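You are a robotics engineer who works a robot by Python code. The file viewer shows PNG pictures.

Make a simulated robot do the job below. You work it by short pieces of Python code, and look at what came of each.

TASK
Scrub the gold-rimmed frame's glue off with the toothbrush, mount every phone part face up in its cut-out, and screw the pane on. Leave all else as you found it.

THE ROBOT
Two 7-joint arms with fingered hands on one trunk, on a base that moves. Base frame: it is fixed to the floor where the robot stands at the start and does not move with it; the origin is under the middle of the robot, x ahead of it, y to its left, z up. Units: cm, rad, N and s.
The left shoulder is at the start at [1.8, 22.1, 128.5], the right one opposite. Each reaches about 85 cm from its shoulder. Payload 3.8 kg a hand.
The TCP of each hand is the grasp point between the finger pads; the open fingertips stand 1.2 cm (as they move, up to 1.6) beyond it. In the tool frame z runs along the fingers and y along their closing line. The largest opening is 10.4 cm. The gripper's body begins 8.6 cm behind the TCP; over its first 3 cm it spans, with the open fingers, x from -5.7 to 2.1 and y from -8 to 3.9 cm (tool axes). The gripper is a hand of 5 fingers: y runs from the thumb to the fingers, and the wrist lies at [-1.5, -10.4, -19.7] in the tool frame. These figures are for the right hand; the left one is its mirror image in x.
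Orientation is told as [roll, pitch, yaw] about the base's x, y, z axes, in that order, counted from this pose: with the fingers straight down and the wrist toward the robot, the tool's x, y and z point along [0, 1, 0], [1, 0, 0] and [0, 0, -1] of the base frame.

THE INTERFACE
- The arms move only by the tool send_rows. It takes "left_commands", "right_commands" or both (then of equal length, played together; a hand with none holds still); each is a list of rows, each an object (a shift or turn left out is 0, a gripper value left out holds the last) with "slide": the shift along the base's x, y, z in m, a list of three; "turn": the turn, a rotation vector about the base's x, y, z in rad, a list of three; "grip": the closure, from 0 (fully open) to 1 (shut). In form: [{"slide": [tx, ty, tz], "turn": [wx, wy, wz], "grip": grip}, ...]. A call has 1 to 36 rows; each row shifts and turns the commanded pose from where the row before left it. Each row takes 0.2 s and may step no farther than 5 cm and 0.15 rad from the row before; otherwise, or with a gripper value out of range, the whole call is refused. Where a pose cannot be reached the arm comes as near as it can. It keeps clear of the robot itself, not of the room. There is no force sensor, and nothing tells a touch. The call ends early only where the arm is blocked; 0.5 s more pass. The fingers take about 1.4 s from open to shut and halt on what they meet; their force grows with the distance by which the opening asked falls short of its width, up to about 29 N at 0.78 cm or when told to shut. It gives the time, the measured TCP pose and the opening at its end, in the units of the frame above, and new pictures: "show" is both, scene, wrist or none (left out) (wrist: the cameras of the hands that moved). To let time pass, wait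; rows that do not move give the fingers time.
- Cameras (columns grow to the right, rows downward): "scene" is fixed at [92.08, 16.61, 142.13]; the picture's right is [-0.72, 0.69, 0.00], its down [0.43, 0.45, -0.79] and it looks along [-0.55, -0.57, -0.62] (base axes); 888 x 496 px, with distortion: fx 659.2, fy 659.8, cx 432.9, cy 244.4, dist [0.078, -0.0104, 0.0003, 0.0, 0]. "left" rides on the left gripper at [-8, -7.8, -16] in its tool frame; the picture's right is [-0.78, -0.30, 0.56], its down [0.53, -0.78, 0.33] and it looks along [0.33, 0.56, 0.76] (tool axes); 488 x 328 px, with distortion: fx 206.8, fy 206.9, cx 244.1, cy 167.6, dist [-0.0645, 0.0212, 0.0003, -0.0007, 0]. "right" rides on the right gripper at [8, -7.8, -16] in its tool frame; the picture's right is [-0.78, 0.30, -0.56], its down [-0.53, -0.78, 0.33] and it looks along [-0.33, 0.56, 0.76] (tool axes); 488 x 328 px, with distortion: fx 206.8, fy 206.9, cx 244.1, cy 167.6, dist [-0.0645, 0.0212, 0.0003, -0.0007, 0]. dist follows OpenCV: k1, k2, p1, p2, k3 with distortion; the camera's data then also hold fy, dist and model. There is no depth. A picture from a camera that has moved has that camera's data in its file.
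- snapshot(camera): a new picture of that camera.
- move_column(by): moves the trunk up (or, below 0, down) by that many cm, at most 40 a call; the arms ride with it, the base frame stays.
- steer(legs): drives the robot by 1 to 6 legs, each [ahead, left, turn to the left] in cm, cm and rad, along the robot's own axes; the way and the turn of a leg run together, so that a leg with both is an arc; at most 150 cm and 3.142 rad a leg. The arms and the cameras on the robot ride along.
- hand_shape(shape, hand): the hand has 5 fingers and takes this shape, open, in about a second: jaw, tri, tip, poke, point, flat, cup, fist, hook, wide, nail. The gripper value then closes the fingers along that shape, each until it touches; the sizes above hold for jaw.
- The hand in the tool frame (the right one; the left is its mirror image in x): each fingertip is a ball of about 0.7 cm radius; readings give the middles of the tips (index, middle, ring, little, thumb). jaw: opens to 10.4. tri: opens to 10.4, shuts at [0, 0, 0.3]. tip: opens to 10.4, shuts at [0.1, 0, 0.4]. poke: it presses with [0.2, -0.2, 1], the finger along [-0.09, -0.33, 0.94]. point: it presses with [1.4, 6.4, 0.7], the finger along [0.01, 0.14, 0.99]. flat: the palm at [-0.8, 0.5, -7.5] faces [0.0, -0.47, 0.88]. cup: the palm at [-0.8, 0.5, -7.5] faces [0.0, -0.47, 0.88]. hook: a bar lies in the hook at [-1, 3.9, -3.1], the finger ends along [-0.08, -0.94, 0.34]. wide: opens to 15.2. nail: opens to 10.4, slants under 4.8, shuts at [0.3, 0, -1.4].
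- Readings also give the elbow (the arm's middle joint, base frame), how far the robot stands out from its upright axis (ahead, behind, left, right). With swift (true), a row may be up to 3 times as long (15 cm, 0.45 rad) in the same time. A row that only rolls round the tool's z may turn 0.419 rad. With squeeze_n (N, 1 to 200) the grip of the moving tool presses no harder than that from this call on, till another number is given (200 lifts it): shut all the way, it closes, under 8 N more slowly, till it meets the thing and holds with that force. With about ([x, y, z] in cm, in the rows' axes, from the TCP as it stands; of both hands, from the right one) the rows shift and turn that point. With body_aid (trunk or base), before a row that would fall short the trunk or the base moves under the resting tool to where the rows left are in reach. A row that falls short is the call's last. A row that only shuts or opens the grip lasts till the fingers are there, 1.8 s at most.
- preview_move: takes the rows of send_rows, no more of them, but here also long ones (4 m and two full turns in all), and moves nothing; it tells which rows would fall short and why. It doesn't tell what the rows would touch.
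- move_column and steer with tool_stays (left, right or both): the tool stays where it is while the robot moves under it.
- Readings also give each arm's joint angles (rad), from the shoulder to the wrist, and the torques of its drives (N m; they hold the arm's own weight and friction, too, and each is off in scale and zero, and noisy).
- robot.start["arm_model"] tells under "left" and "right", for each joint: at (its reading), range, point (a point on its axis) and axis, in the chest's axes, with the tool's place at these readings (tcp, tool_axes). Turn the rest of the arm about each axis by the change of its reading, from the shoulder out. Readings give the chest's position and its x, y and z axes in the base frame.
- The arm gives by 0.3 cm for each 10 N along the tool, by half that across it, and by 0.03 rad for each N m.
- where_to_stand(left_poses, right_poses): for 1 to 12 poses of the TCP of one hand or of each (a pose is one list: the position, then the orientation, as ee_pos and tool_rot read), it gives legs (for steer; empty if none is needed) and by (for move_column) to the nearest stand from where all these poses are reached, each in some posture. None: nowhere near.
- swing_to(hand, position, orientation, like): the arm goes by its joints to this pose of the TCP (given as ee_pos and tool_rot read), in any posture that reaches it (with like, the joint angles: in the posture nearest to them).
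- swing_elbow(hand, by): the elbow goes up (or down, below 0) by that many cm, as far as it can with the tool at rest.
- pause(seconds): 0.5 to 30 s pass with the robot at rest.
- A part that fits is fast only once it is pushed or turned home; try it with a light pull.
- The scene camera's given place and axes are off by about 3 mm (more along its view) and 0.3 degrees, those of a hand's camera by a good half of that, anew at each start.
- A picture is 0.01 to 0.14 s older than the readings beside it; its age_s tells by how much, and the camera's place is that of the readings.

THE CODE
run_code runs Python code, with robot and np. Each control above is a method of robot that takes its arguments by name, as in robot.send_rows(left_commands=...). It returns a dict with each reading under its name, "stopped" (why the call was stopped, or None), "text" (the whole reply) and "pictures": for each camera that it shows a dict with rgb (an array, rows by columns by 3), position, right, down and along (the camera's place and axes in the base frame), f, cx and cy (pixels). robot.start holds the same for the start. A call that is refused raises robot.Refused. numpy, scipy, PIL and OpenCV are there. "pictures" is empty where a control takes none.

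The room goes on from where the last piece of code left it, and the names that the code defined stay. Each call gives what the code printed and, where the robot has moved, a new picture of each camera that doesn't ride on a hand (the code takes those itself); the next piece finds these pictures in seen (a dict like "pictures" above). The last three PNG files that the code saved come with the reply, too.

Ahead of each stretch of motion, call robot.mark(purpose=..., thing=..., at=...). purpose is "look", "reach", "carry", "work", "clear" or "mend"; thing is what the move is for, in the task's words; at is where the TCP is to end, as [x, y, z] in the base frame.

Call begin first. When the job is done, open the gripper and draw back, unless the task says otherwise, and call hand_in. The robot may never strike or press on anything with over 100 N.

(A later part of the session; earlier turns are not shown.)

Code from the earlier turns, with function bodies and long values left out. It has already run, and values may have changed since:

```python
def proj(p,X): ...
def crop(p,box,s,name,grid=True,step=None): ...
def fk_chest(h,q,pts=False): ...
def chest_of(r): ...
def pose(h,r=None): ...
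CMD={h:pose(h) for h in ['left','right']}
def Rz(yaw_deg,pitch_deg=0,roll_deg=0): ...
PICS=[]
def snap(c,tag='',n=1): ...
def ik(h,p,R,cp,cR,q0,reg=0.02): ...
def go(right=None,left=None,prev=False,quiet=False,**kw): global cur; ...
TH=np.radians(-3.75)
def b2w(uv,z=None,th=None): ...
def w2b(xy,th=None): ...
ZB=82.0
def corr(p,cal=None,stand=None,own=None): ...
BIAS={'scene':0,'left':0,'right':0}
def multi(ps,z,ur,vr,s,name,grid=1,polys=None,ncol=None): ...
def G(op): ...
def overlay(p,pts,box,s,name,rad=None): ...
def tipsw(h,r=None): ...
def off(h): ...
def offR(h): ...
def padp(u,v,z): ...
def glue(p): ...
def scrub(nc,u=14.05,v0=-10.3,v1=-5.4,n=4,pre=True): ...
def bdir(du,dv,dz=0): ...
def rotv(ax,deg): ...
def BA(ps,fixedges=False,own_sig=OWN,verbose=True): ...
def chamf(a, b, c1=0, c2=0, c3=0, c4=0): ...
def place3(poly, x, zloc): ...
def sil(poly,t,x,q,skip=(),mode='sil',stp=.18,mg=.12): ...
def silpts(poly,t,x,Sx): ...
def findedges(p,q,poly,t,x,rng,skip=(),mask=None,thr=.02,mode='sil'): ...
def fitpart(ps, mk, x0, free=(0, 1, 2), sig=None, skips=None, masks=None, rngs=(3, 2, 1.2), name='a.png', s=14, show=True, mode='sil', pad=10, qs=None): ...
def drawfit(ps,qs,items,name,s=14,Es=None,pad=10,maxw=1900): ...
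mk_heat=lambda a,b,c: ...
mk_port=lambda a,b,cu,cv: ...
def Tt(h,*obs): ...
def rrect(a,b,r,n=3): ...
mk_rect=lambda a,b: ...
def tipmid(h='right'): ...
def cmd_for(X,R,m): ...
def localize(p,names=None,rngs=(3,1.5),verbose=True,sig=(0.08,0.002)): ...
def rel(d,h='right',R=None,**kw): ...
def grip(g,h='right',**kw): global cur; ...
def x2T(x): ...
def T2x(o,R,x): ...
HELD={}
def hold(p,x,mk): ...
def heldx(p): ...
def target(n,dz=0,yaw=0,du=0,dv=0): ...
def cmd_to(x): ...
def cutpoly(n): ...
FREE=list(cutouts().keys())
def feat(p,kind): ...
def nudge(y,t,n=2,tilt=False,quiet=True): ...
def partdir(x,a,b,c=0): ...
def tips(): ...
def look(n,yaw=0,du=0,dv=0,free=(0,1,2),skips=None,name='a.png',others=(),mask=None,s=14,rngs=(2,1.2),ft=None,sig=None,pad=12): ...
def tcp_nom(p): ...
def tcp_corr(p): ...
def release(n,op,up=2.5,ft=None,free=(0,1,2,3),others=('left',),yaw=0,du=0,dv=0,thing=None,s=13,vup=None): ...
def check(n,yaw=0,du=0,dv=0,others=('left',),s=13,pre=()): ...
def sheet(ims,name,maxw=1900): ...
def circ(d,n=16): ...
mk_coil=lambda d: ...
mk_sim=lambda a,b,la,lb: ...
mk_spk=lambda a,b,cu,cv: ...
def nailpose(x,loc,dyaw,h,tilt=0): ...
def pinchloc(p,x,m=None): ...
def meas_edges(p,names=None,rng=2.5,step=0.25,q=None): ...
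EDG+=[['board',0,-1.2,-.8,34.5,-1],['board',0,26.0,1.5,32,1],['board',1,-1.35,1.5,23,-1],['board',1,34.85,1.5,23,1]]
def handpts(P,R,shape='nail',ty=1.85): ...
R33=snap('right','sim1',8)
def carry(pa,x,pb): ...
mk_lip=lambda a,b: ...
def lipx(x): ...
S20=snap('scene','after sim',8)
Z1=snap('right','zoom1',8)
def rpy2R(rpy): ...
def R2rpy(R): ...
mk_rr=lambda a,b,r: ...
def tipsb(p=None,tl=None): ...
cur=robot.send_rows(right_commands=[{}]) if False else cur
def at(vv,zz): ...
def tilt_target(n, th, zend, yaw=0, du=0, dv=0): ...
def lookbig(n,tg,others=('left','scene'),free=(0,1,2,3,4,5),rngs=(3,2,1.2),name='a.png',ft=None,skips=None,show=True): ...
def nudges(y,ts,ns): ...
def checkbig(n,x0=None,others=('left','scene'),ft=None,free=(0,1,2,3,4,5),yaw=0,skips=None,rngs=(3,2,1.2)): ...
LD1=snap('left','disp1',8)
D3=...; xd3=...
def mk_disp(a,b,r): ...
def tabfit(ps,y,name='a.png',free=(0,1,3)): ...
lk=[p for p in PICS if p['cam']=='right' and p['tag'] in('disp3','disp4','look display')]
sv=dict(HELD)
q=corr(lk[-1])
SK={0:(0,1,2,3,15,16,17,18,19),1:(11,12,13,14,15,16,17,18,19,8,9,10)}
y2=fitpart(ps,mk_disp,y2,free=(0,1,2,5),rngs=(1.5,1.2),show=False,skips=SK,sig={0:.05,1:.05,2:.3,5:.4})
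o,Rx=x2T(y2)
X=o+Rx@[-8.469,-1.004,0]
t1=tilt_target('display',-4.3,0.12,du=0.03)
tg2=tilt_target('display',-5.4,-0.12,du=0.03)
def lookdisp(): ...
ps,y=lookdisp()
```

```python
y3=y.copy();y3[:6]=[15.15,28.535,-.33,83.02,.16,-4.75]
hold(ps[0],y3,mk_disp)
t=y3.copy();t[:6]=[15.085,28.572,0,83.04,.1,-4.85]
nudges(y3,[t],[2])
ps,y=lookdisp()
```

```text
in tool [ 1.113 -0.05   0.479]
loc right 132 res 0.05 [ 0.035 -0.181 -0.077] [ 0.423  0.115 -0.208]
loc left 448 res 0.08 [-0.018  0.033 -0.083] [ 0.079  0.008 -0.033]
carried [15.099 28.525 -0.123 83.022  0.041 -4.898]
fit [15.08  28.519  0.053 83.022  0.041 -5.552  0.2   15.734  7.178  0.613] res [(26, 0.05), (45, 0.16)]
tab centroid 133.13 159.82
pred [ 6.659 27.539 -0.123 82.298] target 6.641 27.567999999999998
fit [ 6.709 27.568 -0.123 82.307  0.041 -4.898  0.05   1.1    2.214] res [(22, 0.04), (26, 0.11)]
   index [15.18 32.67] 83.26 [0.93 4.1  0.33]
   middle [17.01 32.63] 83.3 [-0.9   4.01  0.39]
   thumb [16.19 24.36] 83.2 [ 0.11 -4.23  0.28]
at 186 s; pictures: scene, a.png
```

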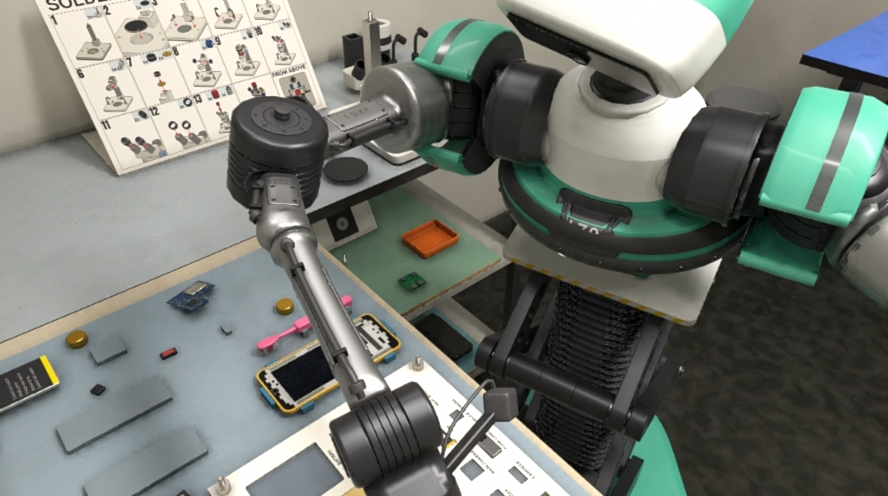

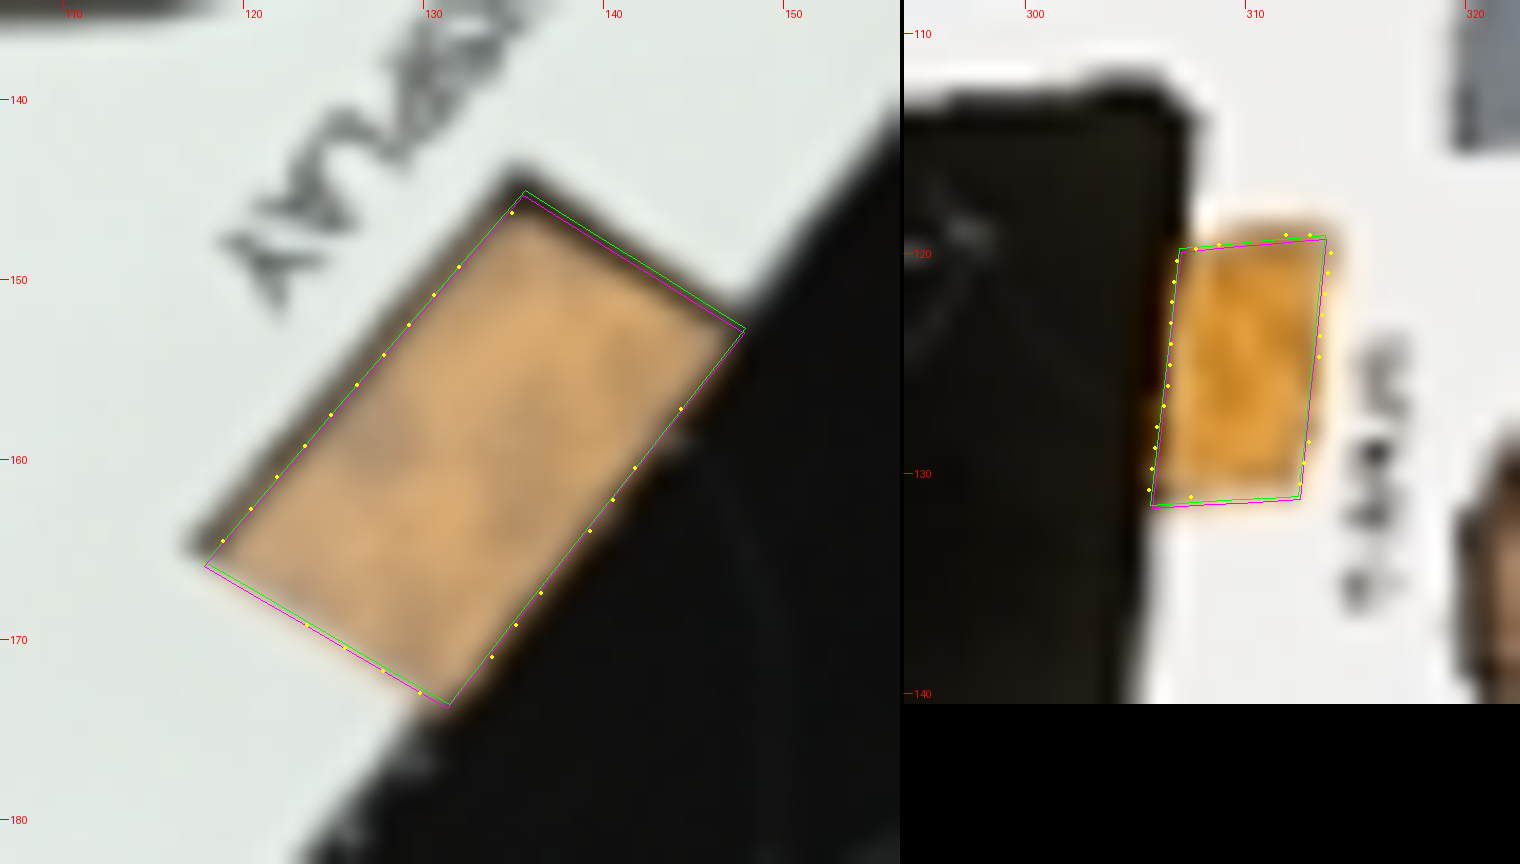

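```python
print([e for e in EDG if e[0] in('board','glass')]); print(BIAS)
multi(ps,ZB,(5,27),(22,36.5),42,'a.png',polys=[[(7.173,24.913),(23.046,24.913),(23.046,32.231),(7.173,32.231)],[(-1.171,-1.187),(25.784,-1.187),(25.784,34.778),(-1.171,34.778)],[(6.627,16.151),(23.179,16.151),(23.179,23.811),(6.627,23.811)]])
```

```text
[['glass', 0, np.float64(7.055322570019497), 8.9, 14.05, 1], ['glass', 0, np.float64(22.756067687568503), 8.9, 14.05, -1], ['glass', 1, np.float64(8.04668768479007), 8.15, 22.0, 1], ['glass', 1, np.float64(15.157651387928638), 8.15, 22.0, -1], ['board', 0, np.float64(-1.1709846350736126), -0.8, 34.5, -1], ['board', 0, np.float64(25.783992305470772), 1.5, 32, 1], ['board', 1, np.float64(-1.187390905515669), 1.5, 23, -1], ['board', 1, np.float64(34.77816054277739), 1.5, 23, 1]]
{'scene': np.float64(0.250687204329154), 'left': np.float64(0.09540385174194227), 'right': np.float64(0.20263037533594858)}
at 186 s; pictures: a.png
```

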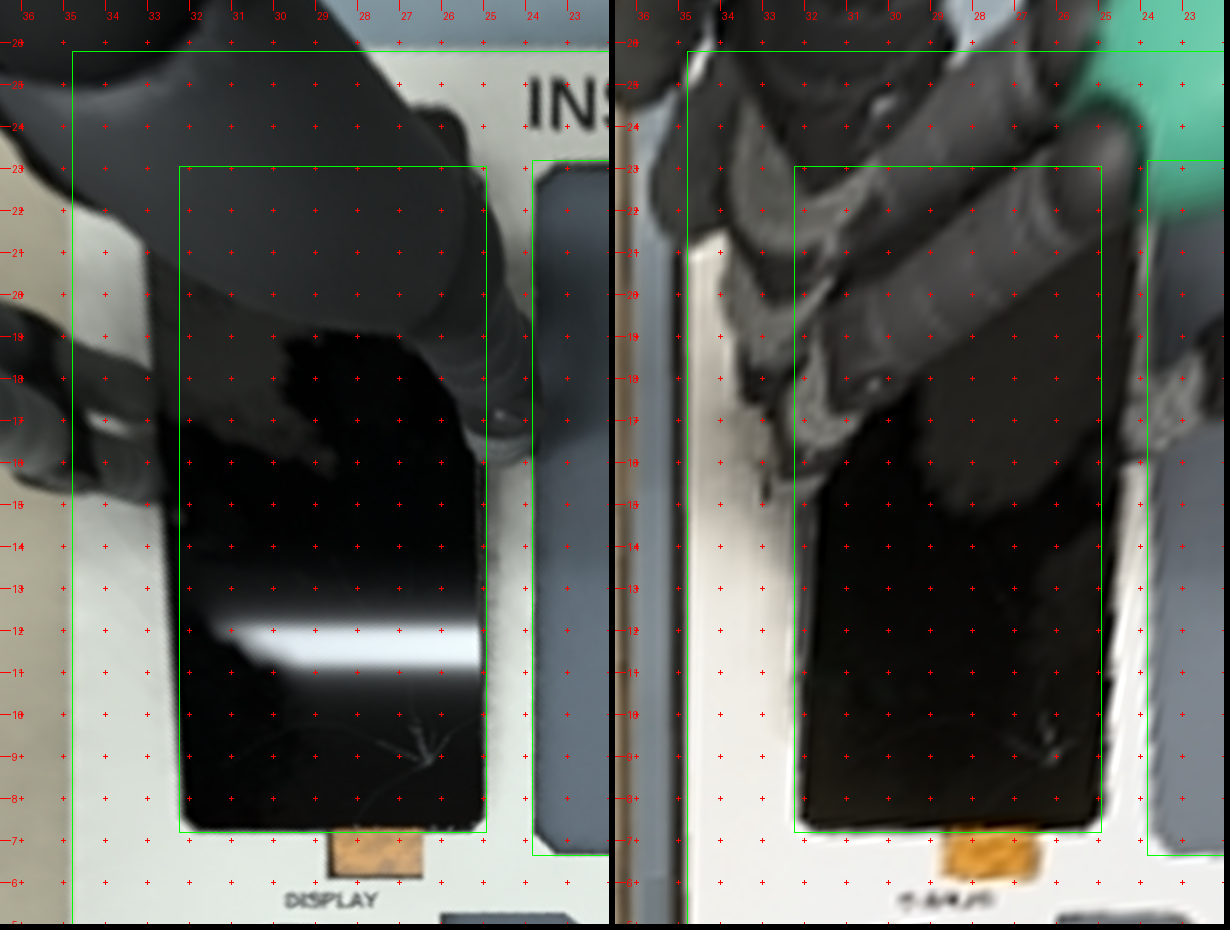

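```python
FREE.remove('board')
y3=y.copy();y3[:6]=[15.095,28.522,-.08,83.02,.04,-4.9]
t=y3.copy();t[:3]=[15.09,28.572,0]
hold(ps[0],y3,mk_disp)
nudges(y3,[t],[1])
ps,y=lookdisp()
```

```text
in tool [ 1.118 -0.052  0.481]
loc right 131 res 0.06 [-0.034 -0.142 -0.054] [ 0.17  -0.055  0.079]
loc left 448 res 0.08 [-0.022  0.049 -0.094] [ 0.073  0.014 -0.028]
carried [15.029 28.537  0.221 83.04  -0.205 -5.099]
fit [15.029 28.548  0.291 83.04  -0.205 -5.587  0.2   15.734  7.178  0.613] res [(29, 0.06), (46, 0.14)]
tab centroid 133.37 159.43
pred [ 6.597 27.5    0.221 82.291] target 6.641 27.567999999999998
fit [ 6.65  27.518  0.221 82.303 -0.205 -5.099  0.05   1.1    2.214] res [(22, 0.1), (27, 0.1)]
   index [15.09 32.69] 83.26 [0.93 4.1  0.33]
   middle [16.92 32.65] 83.31 [-0.9   4.01  0.39]
   thumb [16.14 24.39] 83.24 [ 0.11 -4.23  0.28]
at 186 s; pictures: scene, a.png
```

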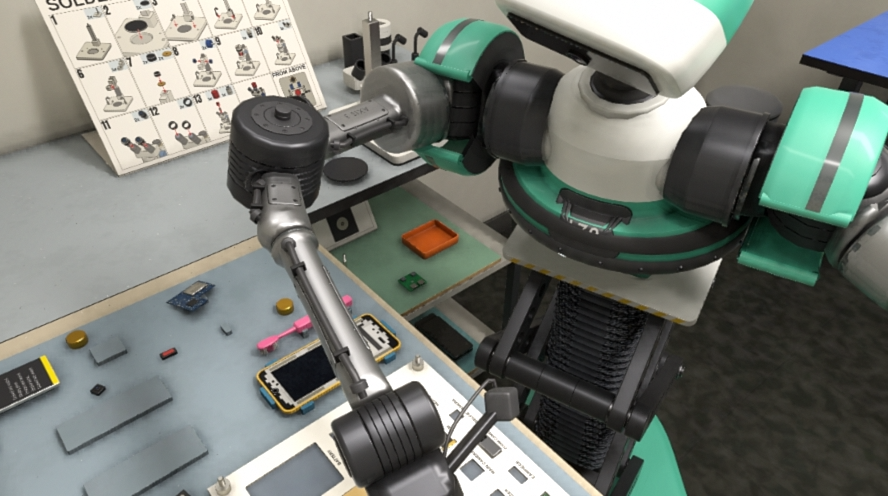

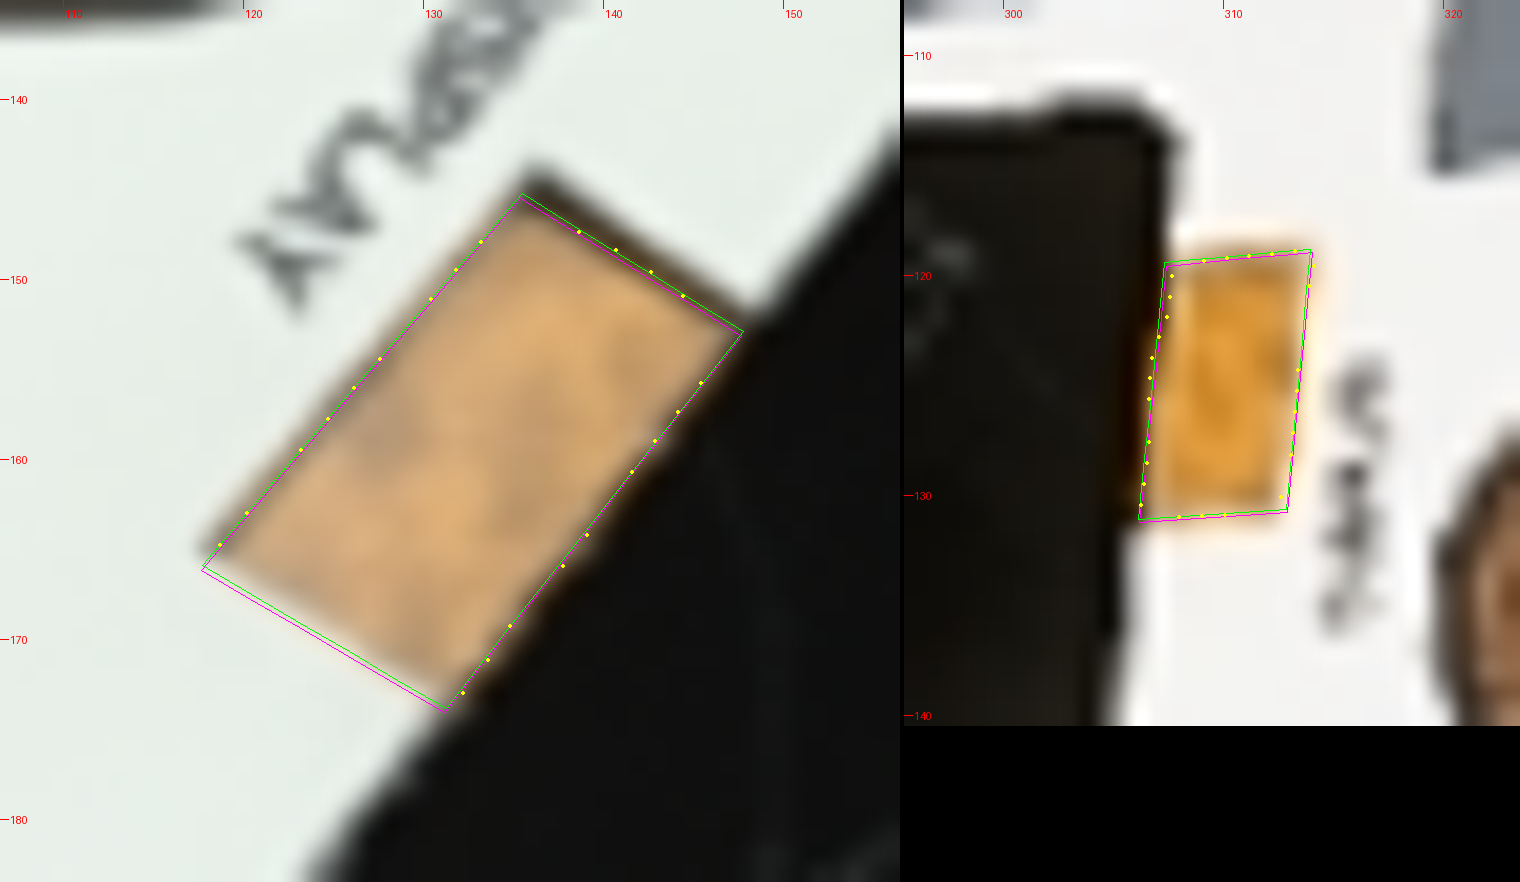

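```python
robot.mark(purpose='clear',thing='display',at=list(map(float,pose('right')[0]+[0,0,3])))
grip(G(7.9))
pc,Rc_=CMD['right']
go(right=[dict(p=pc+[0,0,.8],n=1),dict(p=pc+[0,0,2.8],n=2)],quiet=True)
pp,y=checkbig('display',others=('left',))
tabfit(pp,y)
```

```text
grip 187.4 open 8.04 [0.87, 4.56, 0.42] [-0.87, 4.54, 0.34] [0.01, -4.73, 0.26] pos [74.73, 4.23, 83.49] None
fit [15.061 28.556 -0.024 82.314  0.335  0.298  0.2   15.734  7.178  0.613] res [(80, 0.09), (109, 0.13)]
corner error (u,v) [[-0.05, -0.01], [-0.05, -0.02], [-0.05, -0.02], [-0.05, -0.01]] height [-0.08 -0.16 -0.12 -0.04]
pred [ 6.592 27.556 -0.024 82.352] target 6.641 27.567999999999998
fit [ 6.669 27.572 -0.024 82.311  0.335  0.298  0.05   1.1    2.214] res [(17, 0.08), (30, 0.1)]
at 188 s; pictures: scene, b.png, a.png
```

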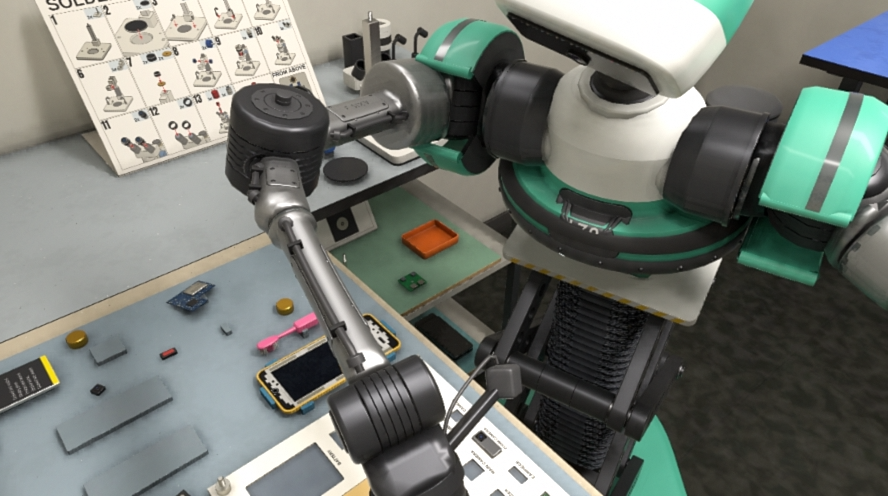

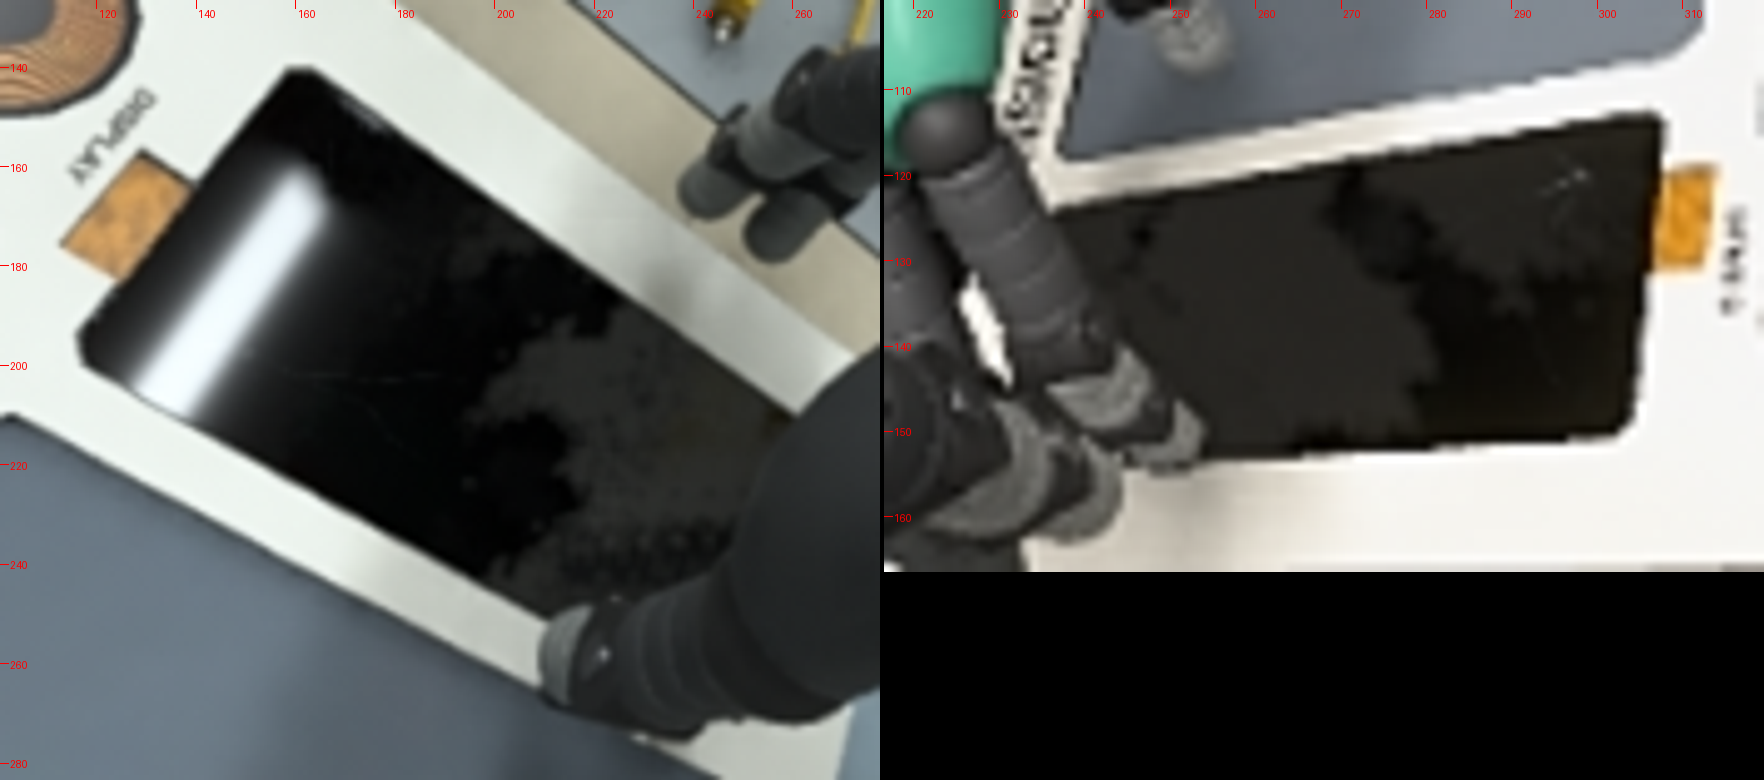

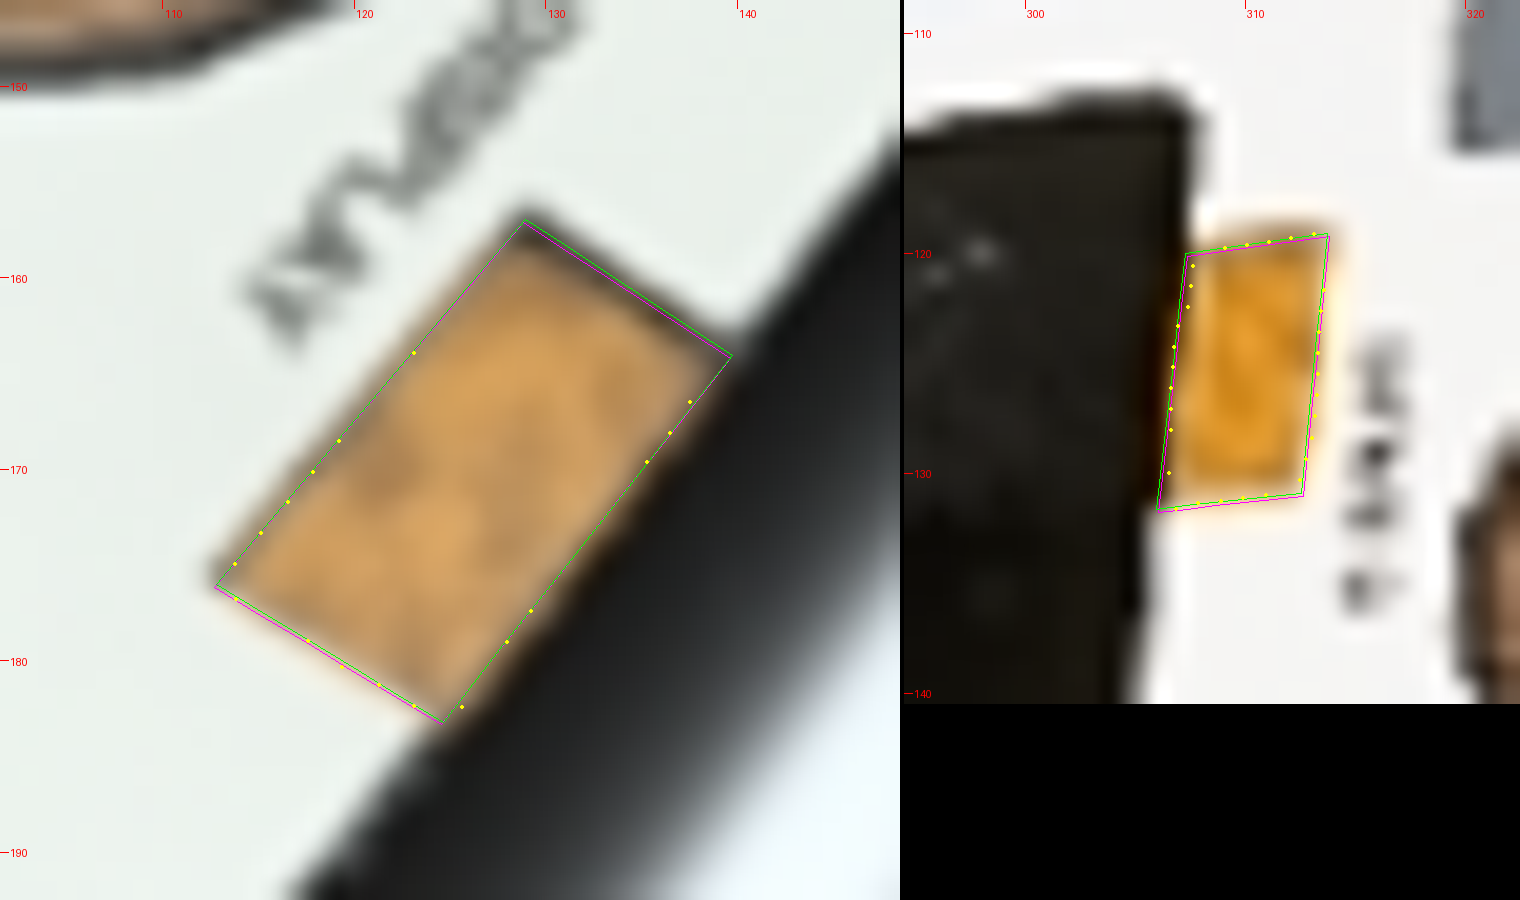

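```python
FREE.remove('display')
def bestpics(uv,z,n=10,cams=('right','left'),m=10):
    best=[]
    for i,p in enumerate(PICS):
        if p['cam'] not in cams: continue
        q=corr(p);X=b2w(uv,z);w=proj(q,X)
        if m<w[0]<488-m and m<w[1]<328-m: best.append((round(float(np.linalg.norm(X-q['position'])),1),i,p['cam'],p['tag'],np.round(w).tolist()))
    best.sort(key=lambda b:b[0])
    for b in best[:n]: print(b)
    return [b[1] for b in best[:n]]
ids=bestpics([37,-28],82.2,14)
multi([S20,Z1,R33,PICS[74]],82.3,(30,46),(-34,-18),28,'a.png',grid=2,ncol=4)
```

```text
(18.7, 89, 'right', 'zoom1', [13.0, 106.0])
(37.5, 39, 'right', 'preheat', [335.0, 204.0])
(42.3, 76, 'right', 'sim2', [364.0, 114.0])
(42.5, 74, 'right', 'sim1', [356.0, 115.0])
(42.7, 77, 'right', 'sim3', [349.0, 116.0])
(48.3, 7, 'right', 'stand', [281.0, 187.0])
(60.2, 83, 'right', 'look sim', [422.0, 153.0])
(60.2, 85, 'right', 'rel sim', [423.0, 154.0])
(60.3, 78, 'right', 'look sim', [419.0, 153.0])
(60.3, 81, 'right', 'look sim', [419.0, 149.0])
(61.0, 86, 'right', 'done sim', [411.0, 158.0])
(67.0, 96, 'right', 'look zoom', [403.0, 159.0])
(67.1, 99, 'right', 'look zoom', [401.0, 157.0])
(67.1, 102, 'right', 'look zoom', [401.0, 157.0])
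at 188 s; pictures: a.png
```

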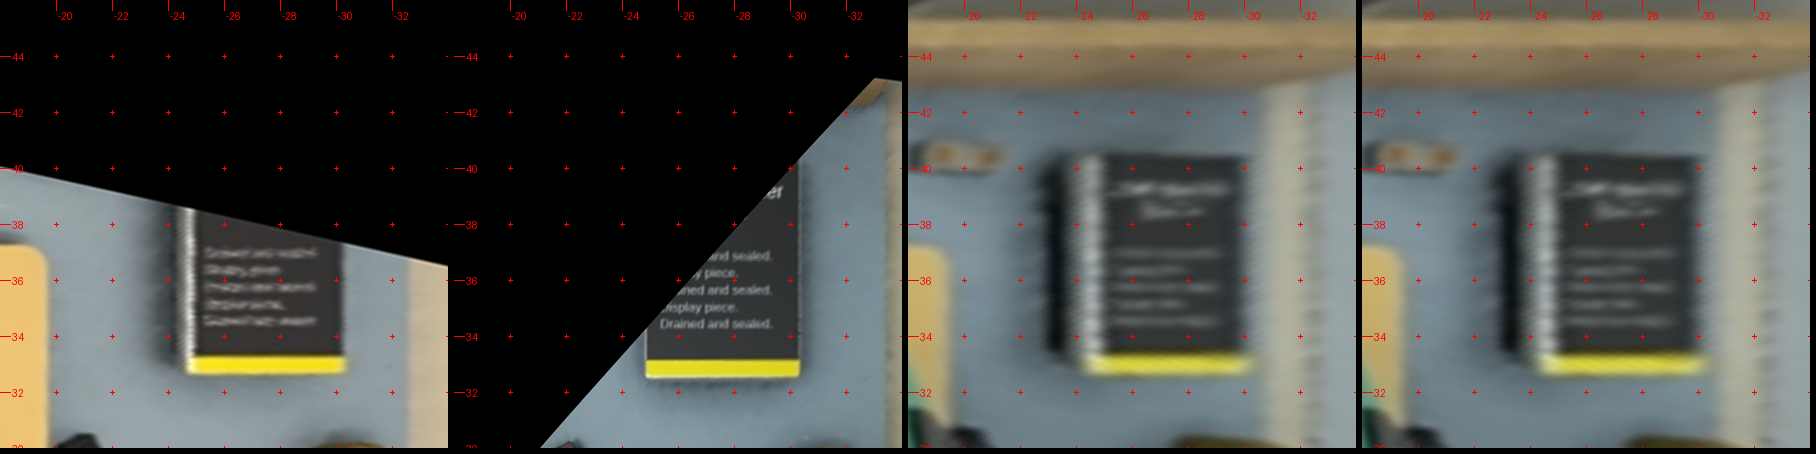

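```python
xb=fitpart([S20,Z1,PICS[74]],mk_rect,[36.55,-27.55,0,81.8,0,0,.45,7.98,5.58],free=(0,1,2,3,6),rngs=(3,2,1.2),sig={6:.1},name='a.png')
cp,cR=chest_of(cur);q0=np.array(cur['right_joint angles'])
for tl in (0,6,9,12):
    R=rotv(bdir(0,1),-tl)@rotv(bdir(1,0),1)@Rz(np.degrees(TH)+90)
    P=b2w([36.2,-27.55],82.0)-R@[0,0,.35]
    q,e=ik('right',P,R,cp,cR,q0);print(tl,q,round(e,2),cp+cR@fk_chest('right',q,True)[2][3],R[:,2])
```

```text
fit [ 36.638 -27.576   0.395  81.89    0.      0.      0.281   7.98    5.58 ] res [(44, 0.11), (47, 0.1), (61, 0.08)]
0 [ 1.834  0.747 -1.877  0.191  2.522 -1.661 -1.803] 0.14 [ 60.868 -51.261 103.188] [ 0.001  0.017 -1.   ]
6 [ 1.818  1.014 -1.625  0.668  2.293 -1.458 -1.69 ] 0.0 [ 56.992 -57.912 103.695] [ 0.105  0.01  -0.994]
9 [ 1.823  1.083 -1.632  0.787  2.293 -1.382 -1.687] 0.0 [ 55.7   -59.463 103.806] [ 0.157  0.006 -0.988]
12 [ 1.83   1.141 -1.643  0.886  2.295 -1.311 -1.692] 0.0 [ 54.527 -60.702 103.901] [ 0.209  0.003 -0.978]
at 188 s; pictures: a.png
```

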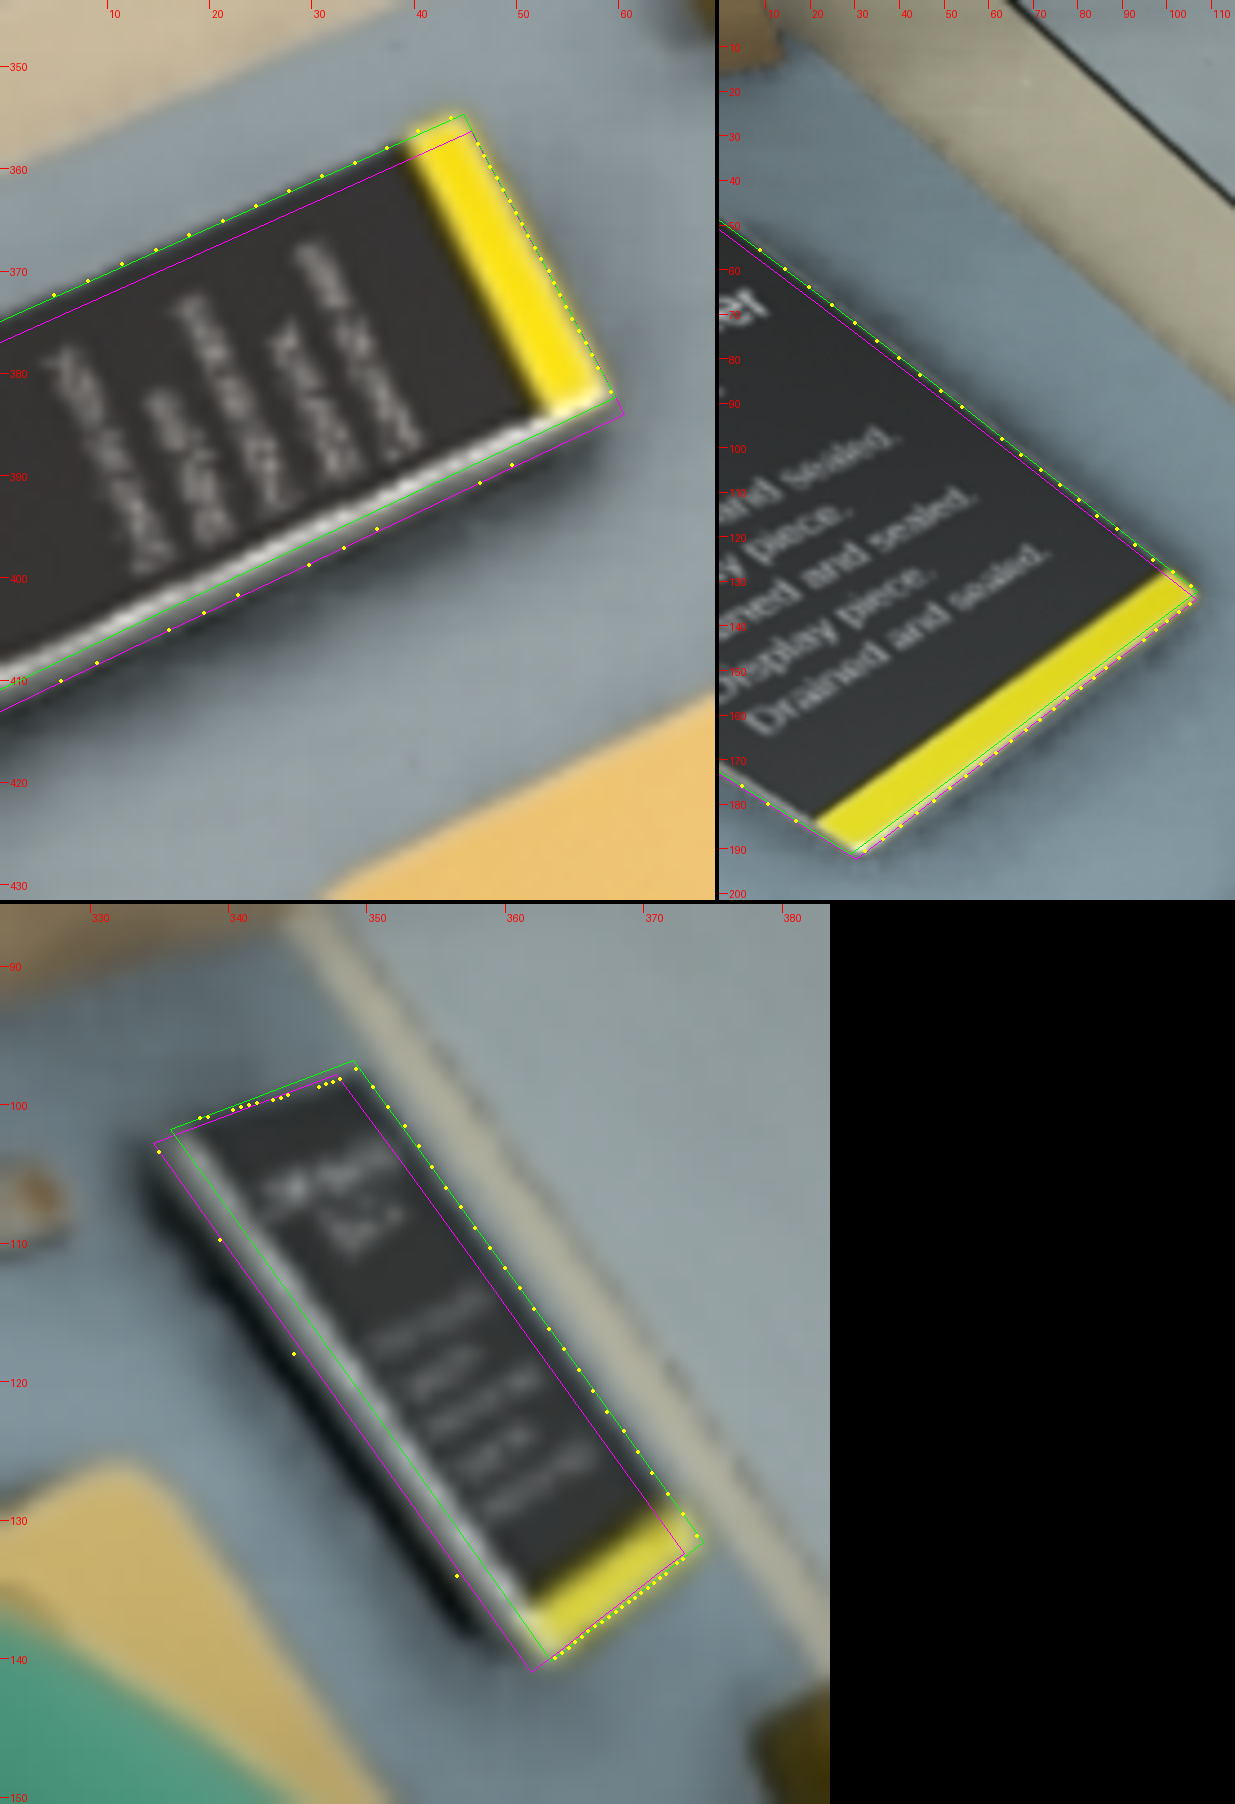

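```python
Rb=rotv(bdir(0,1),-6)@rotv(bdir(1,0),1)@Rz(np.degrees(TH)+90.3)
OFFn=np.array([0.17,-0.15,-0.24])
Pg=b2w([37.2,-27.56],82.12)-Rb@[0,-.05,.35]-OFFn
robot.mark(purpose='reach',thing='battery',at=list(map(float,Pg)))
pc,Rc_=CMD['right']
wps=[dict(p=pc+bdir(1,-3,.4),n=1),dict(p=Pg+bdir(-2.2,4,4.2),R=Rb,v=4.5,g0=G(7.9),g=G(6.2)),dict(p=Pg+bdir(-.4,.6,3),n=1),dict(p=Pg+[0,0,1.6],n=2)]
r=go(right=wps,prev=True)
if 'every row' in r['text']:
    go(right=wps)
    B1=snap('right','bat1',8);localize(B1,FREE);W=tipsb(B1);SB1=snap('scene','bat1',4)
    xb1=fitpart([B1,S20,Z1],mk_rect,xb,free=(0,1,2,3,6,7,8),rngs=(3,2,1.2),sig={6:.1,7:.05,8:.05},name='a.png')
    xb2=fitpart([B1],mk_rect,xb1,free=(0,1,2),rngs=(2,1.2),show=False)
    o,Rx=x2T(xb2);print(np.round((W[[0,1,4]]-o)@Rx,2))
    crop(B1,(0,0,488,328),3,'b.png',grid=False)
```

```text
preview 16 every row is in reach
right fingertips at the last pose, as now bent (base frame): [[91.1, -48.6, 83.8], [92.9, -48.7, 84.0], [93.5, -54.1, 90.0], [94.5, -54.3, 90.8], [91.4, -57.9, 83.9]]
right t 192.3 pos [ 91.64 -53.06  84.17] err [ 0.18  0.06 -0.14] rpy [-6.2 -0.7 86.6] open 6.32 elbow [58.32, -55.84, 104.36] q [1.831, 0.925, -1.6, 0.517, 2.267, -1.527, -1.726] chest [24.42, -19.54, 105.71]
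few edges
   index [ 36.36 -23.67] 83.79 [0.81 3.85 0.41]
   middle [ 38.06 -23.68] 83.94 [-0.9   3.82  0.45]
   thumb [ 37.24 -31.45] 83.92 [-0.01 -3.94  0.26]
fit [ 36.615 -27.681   0.183  81.937   0.      0.      0.278   7.941   5.322] res [(70, 0.18), (49, 0.12), (43, 0.22)]
fit [ 36.672 -27.687   0.122  81.937   0.      0.      0.278   7.941   5.322] res [(70, 0.11)]
[[-0.31  4.02  1.85]
 [ 1.4   4.    2.  ]
 [ 0.56 -3.76  1.99]]
at 192 s; pictures: scene, a.png, b.png
```

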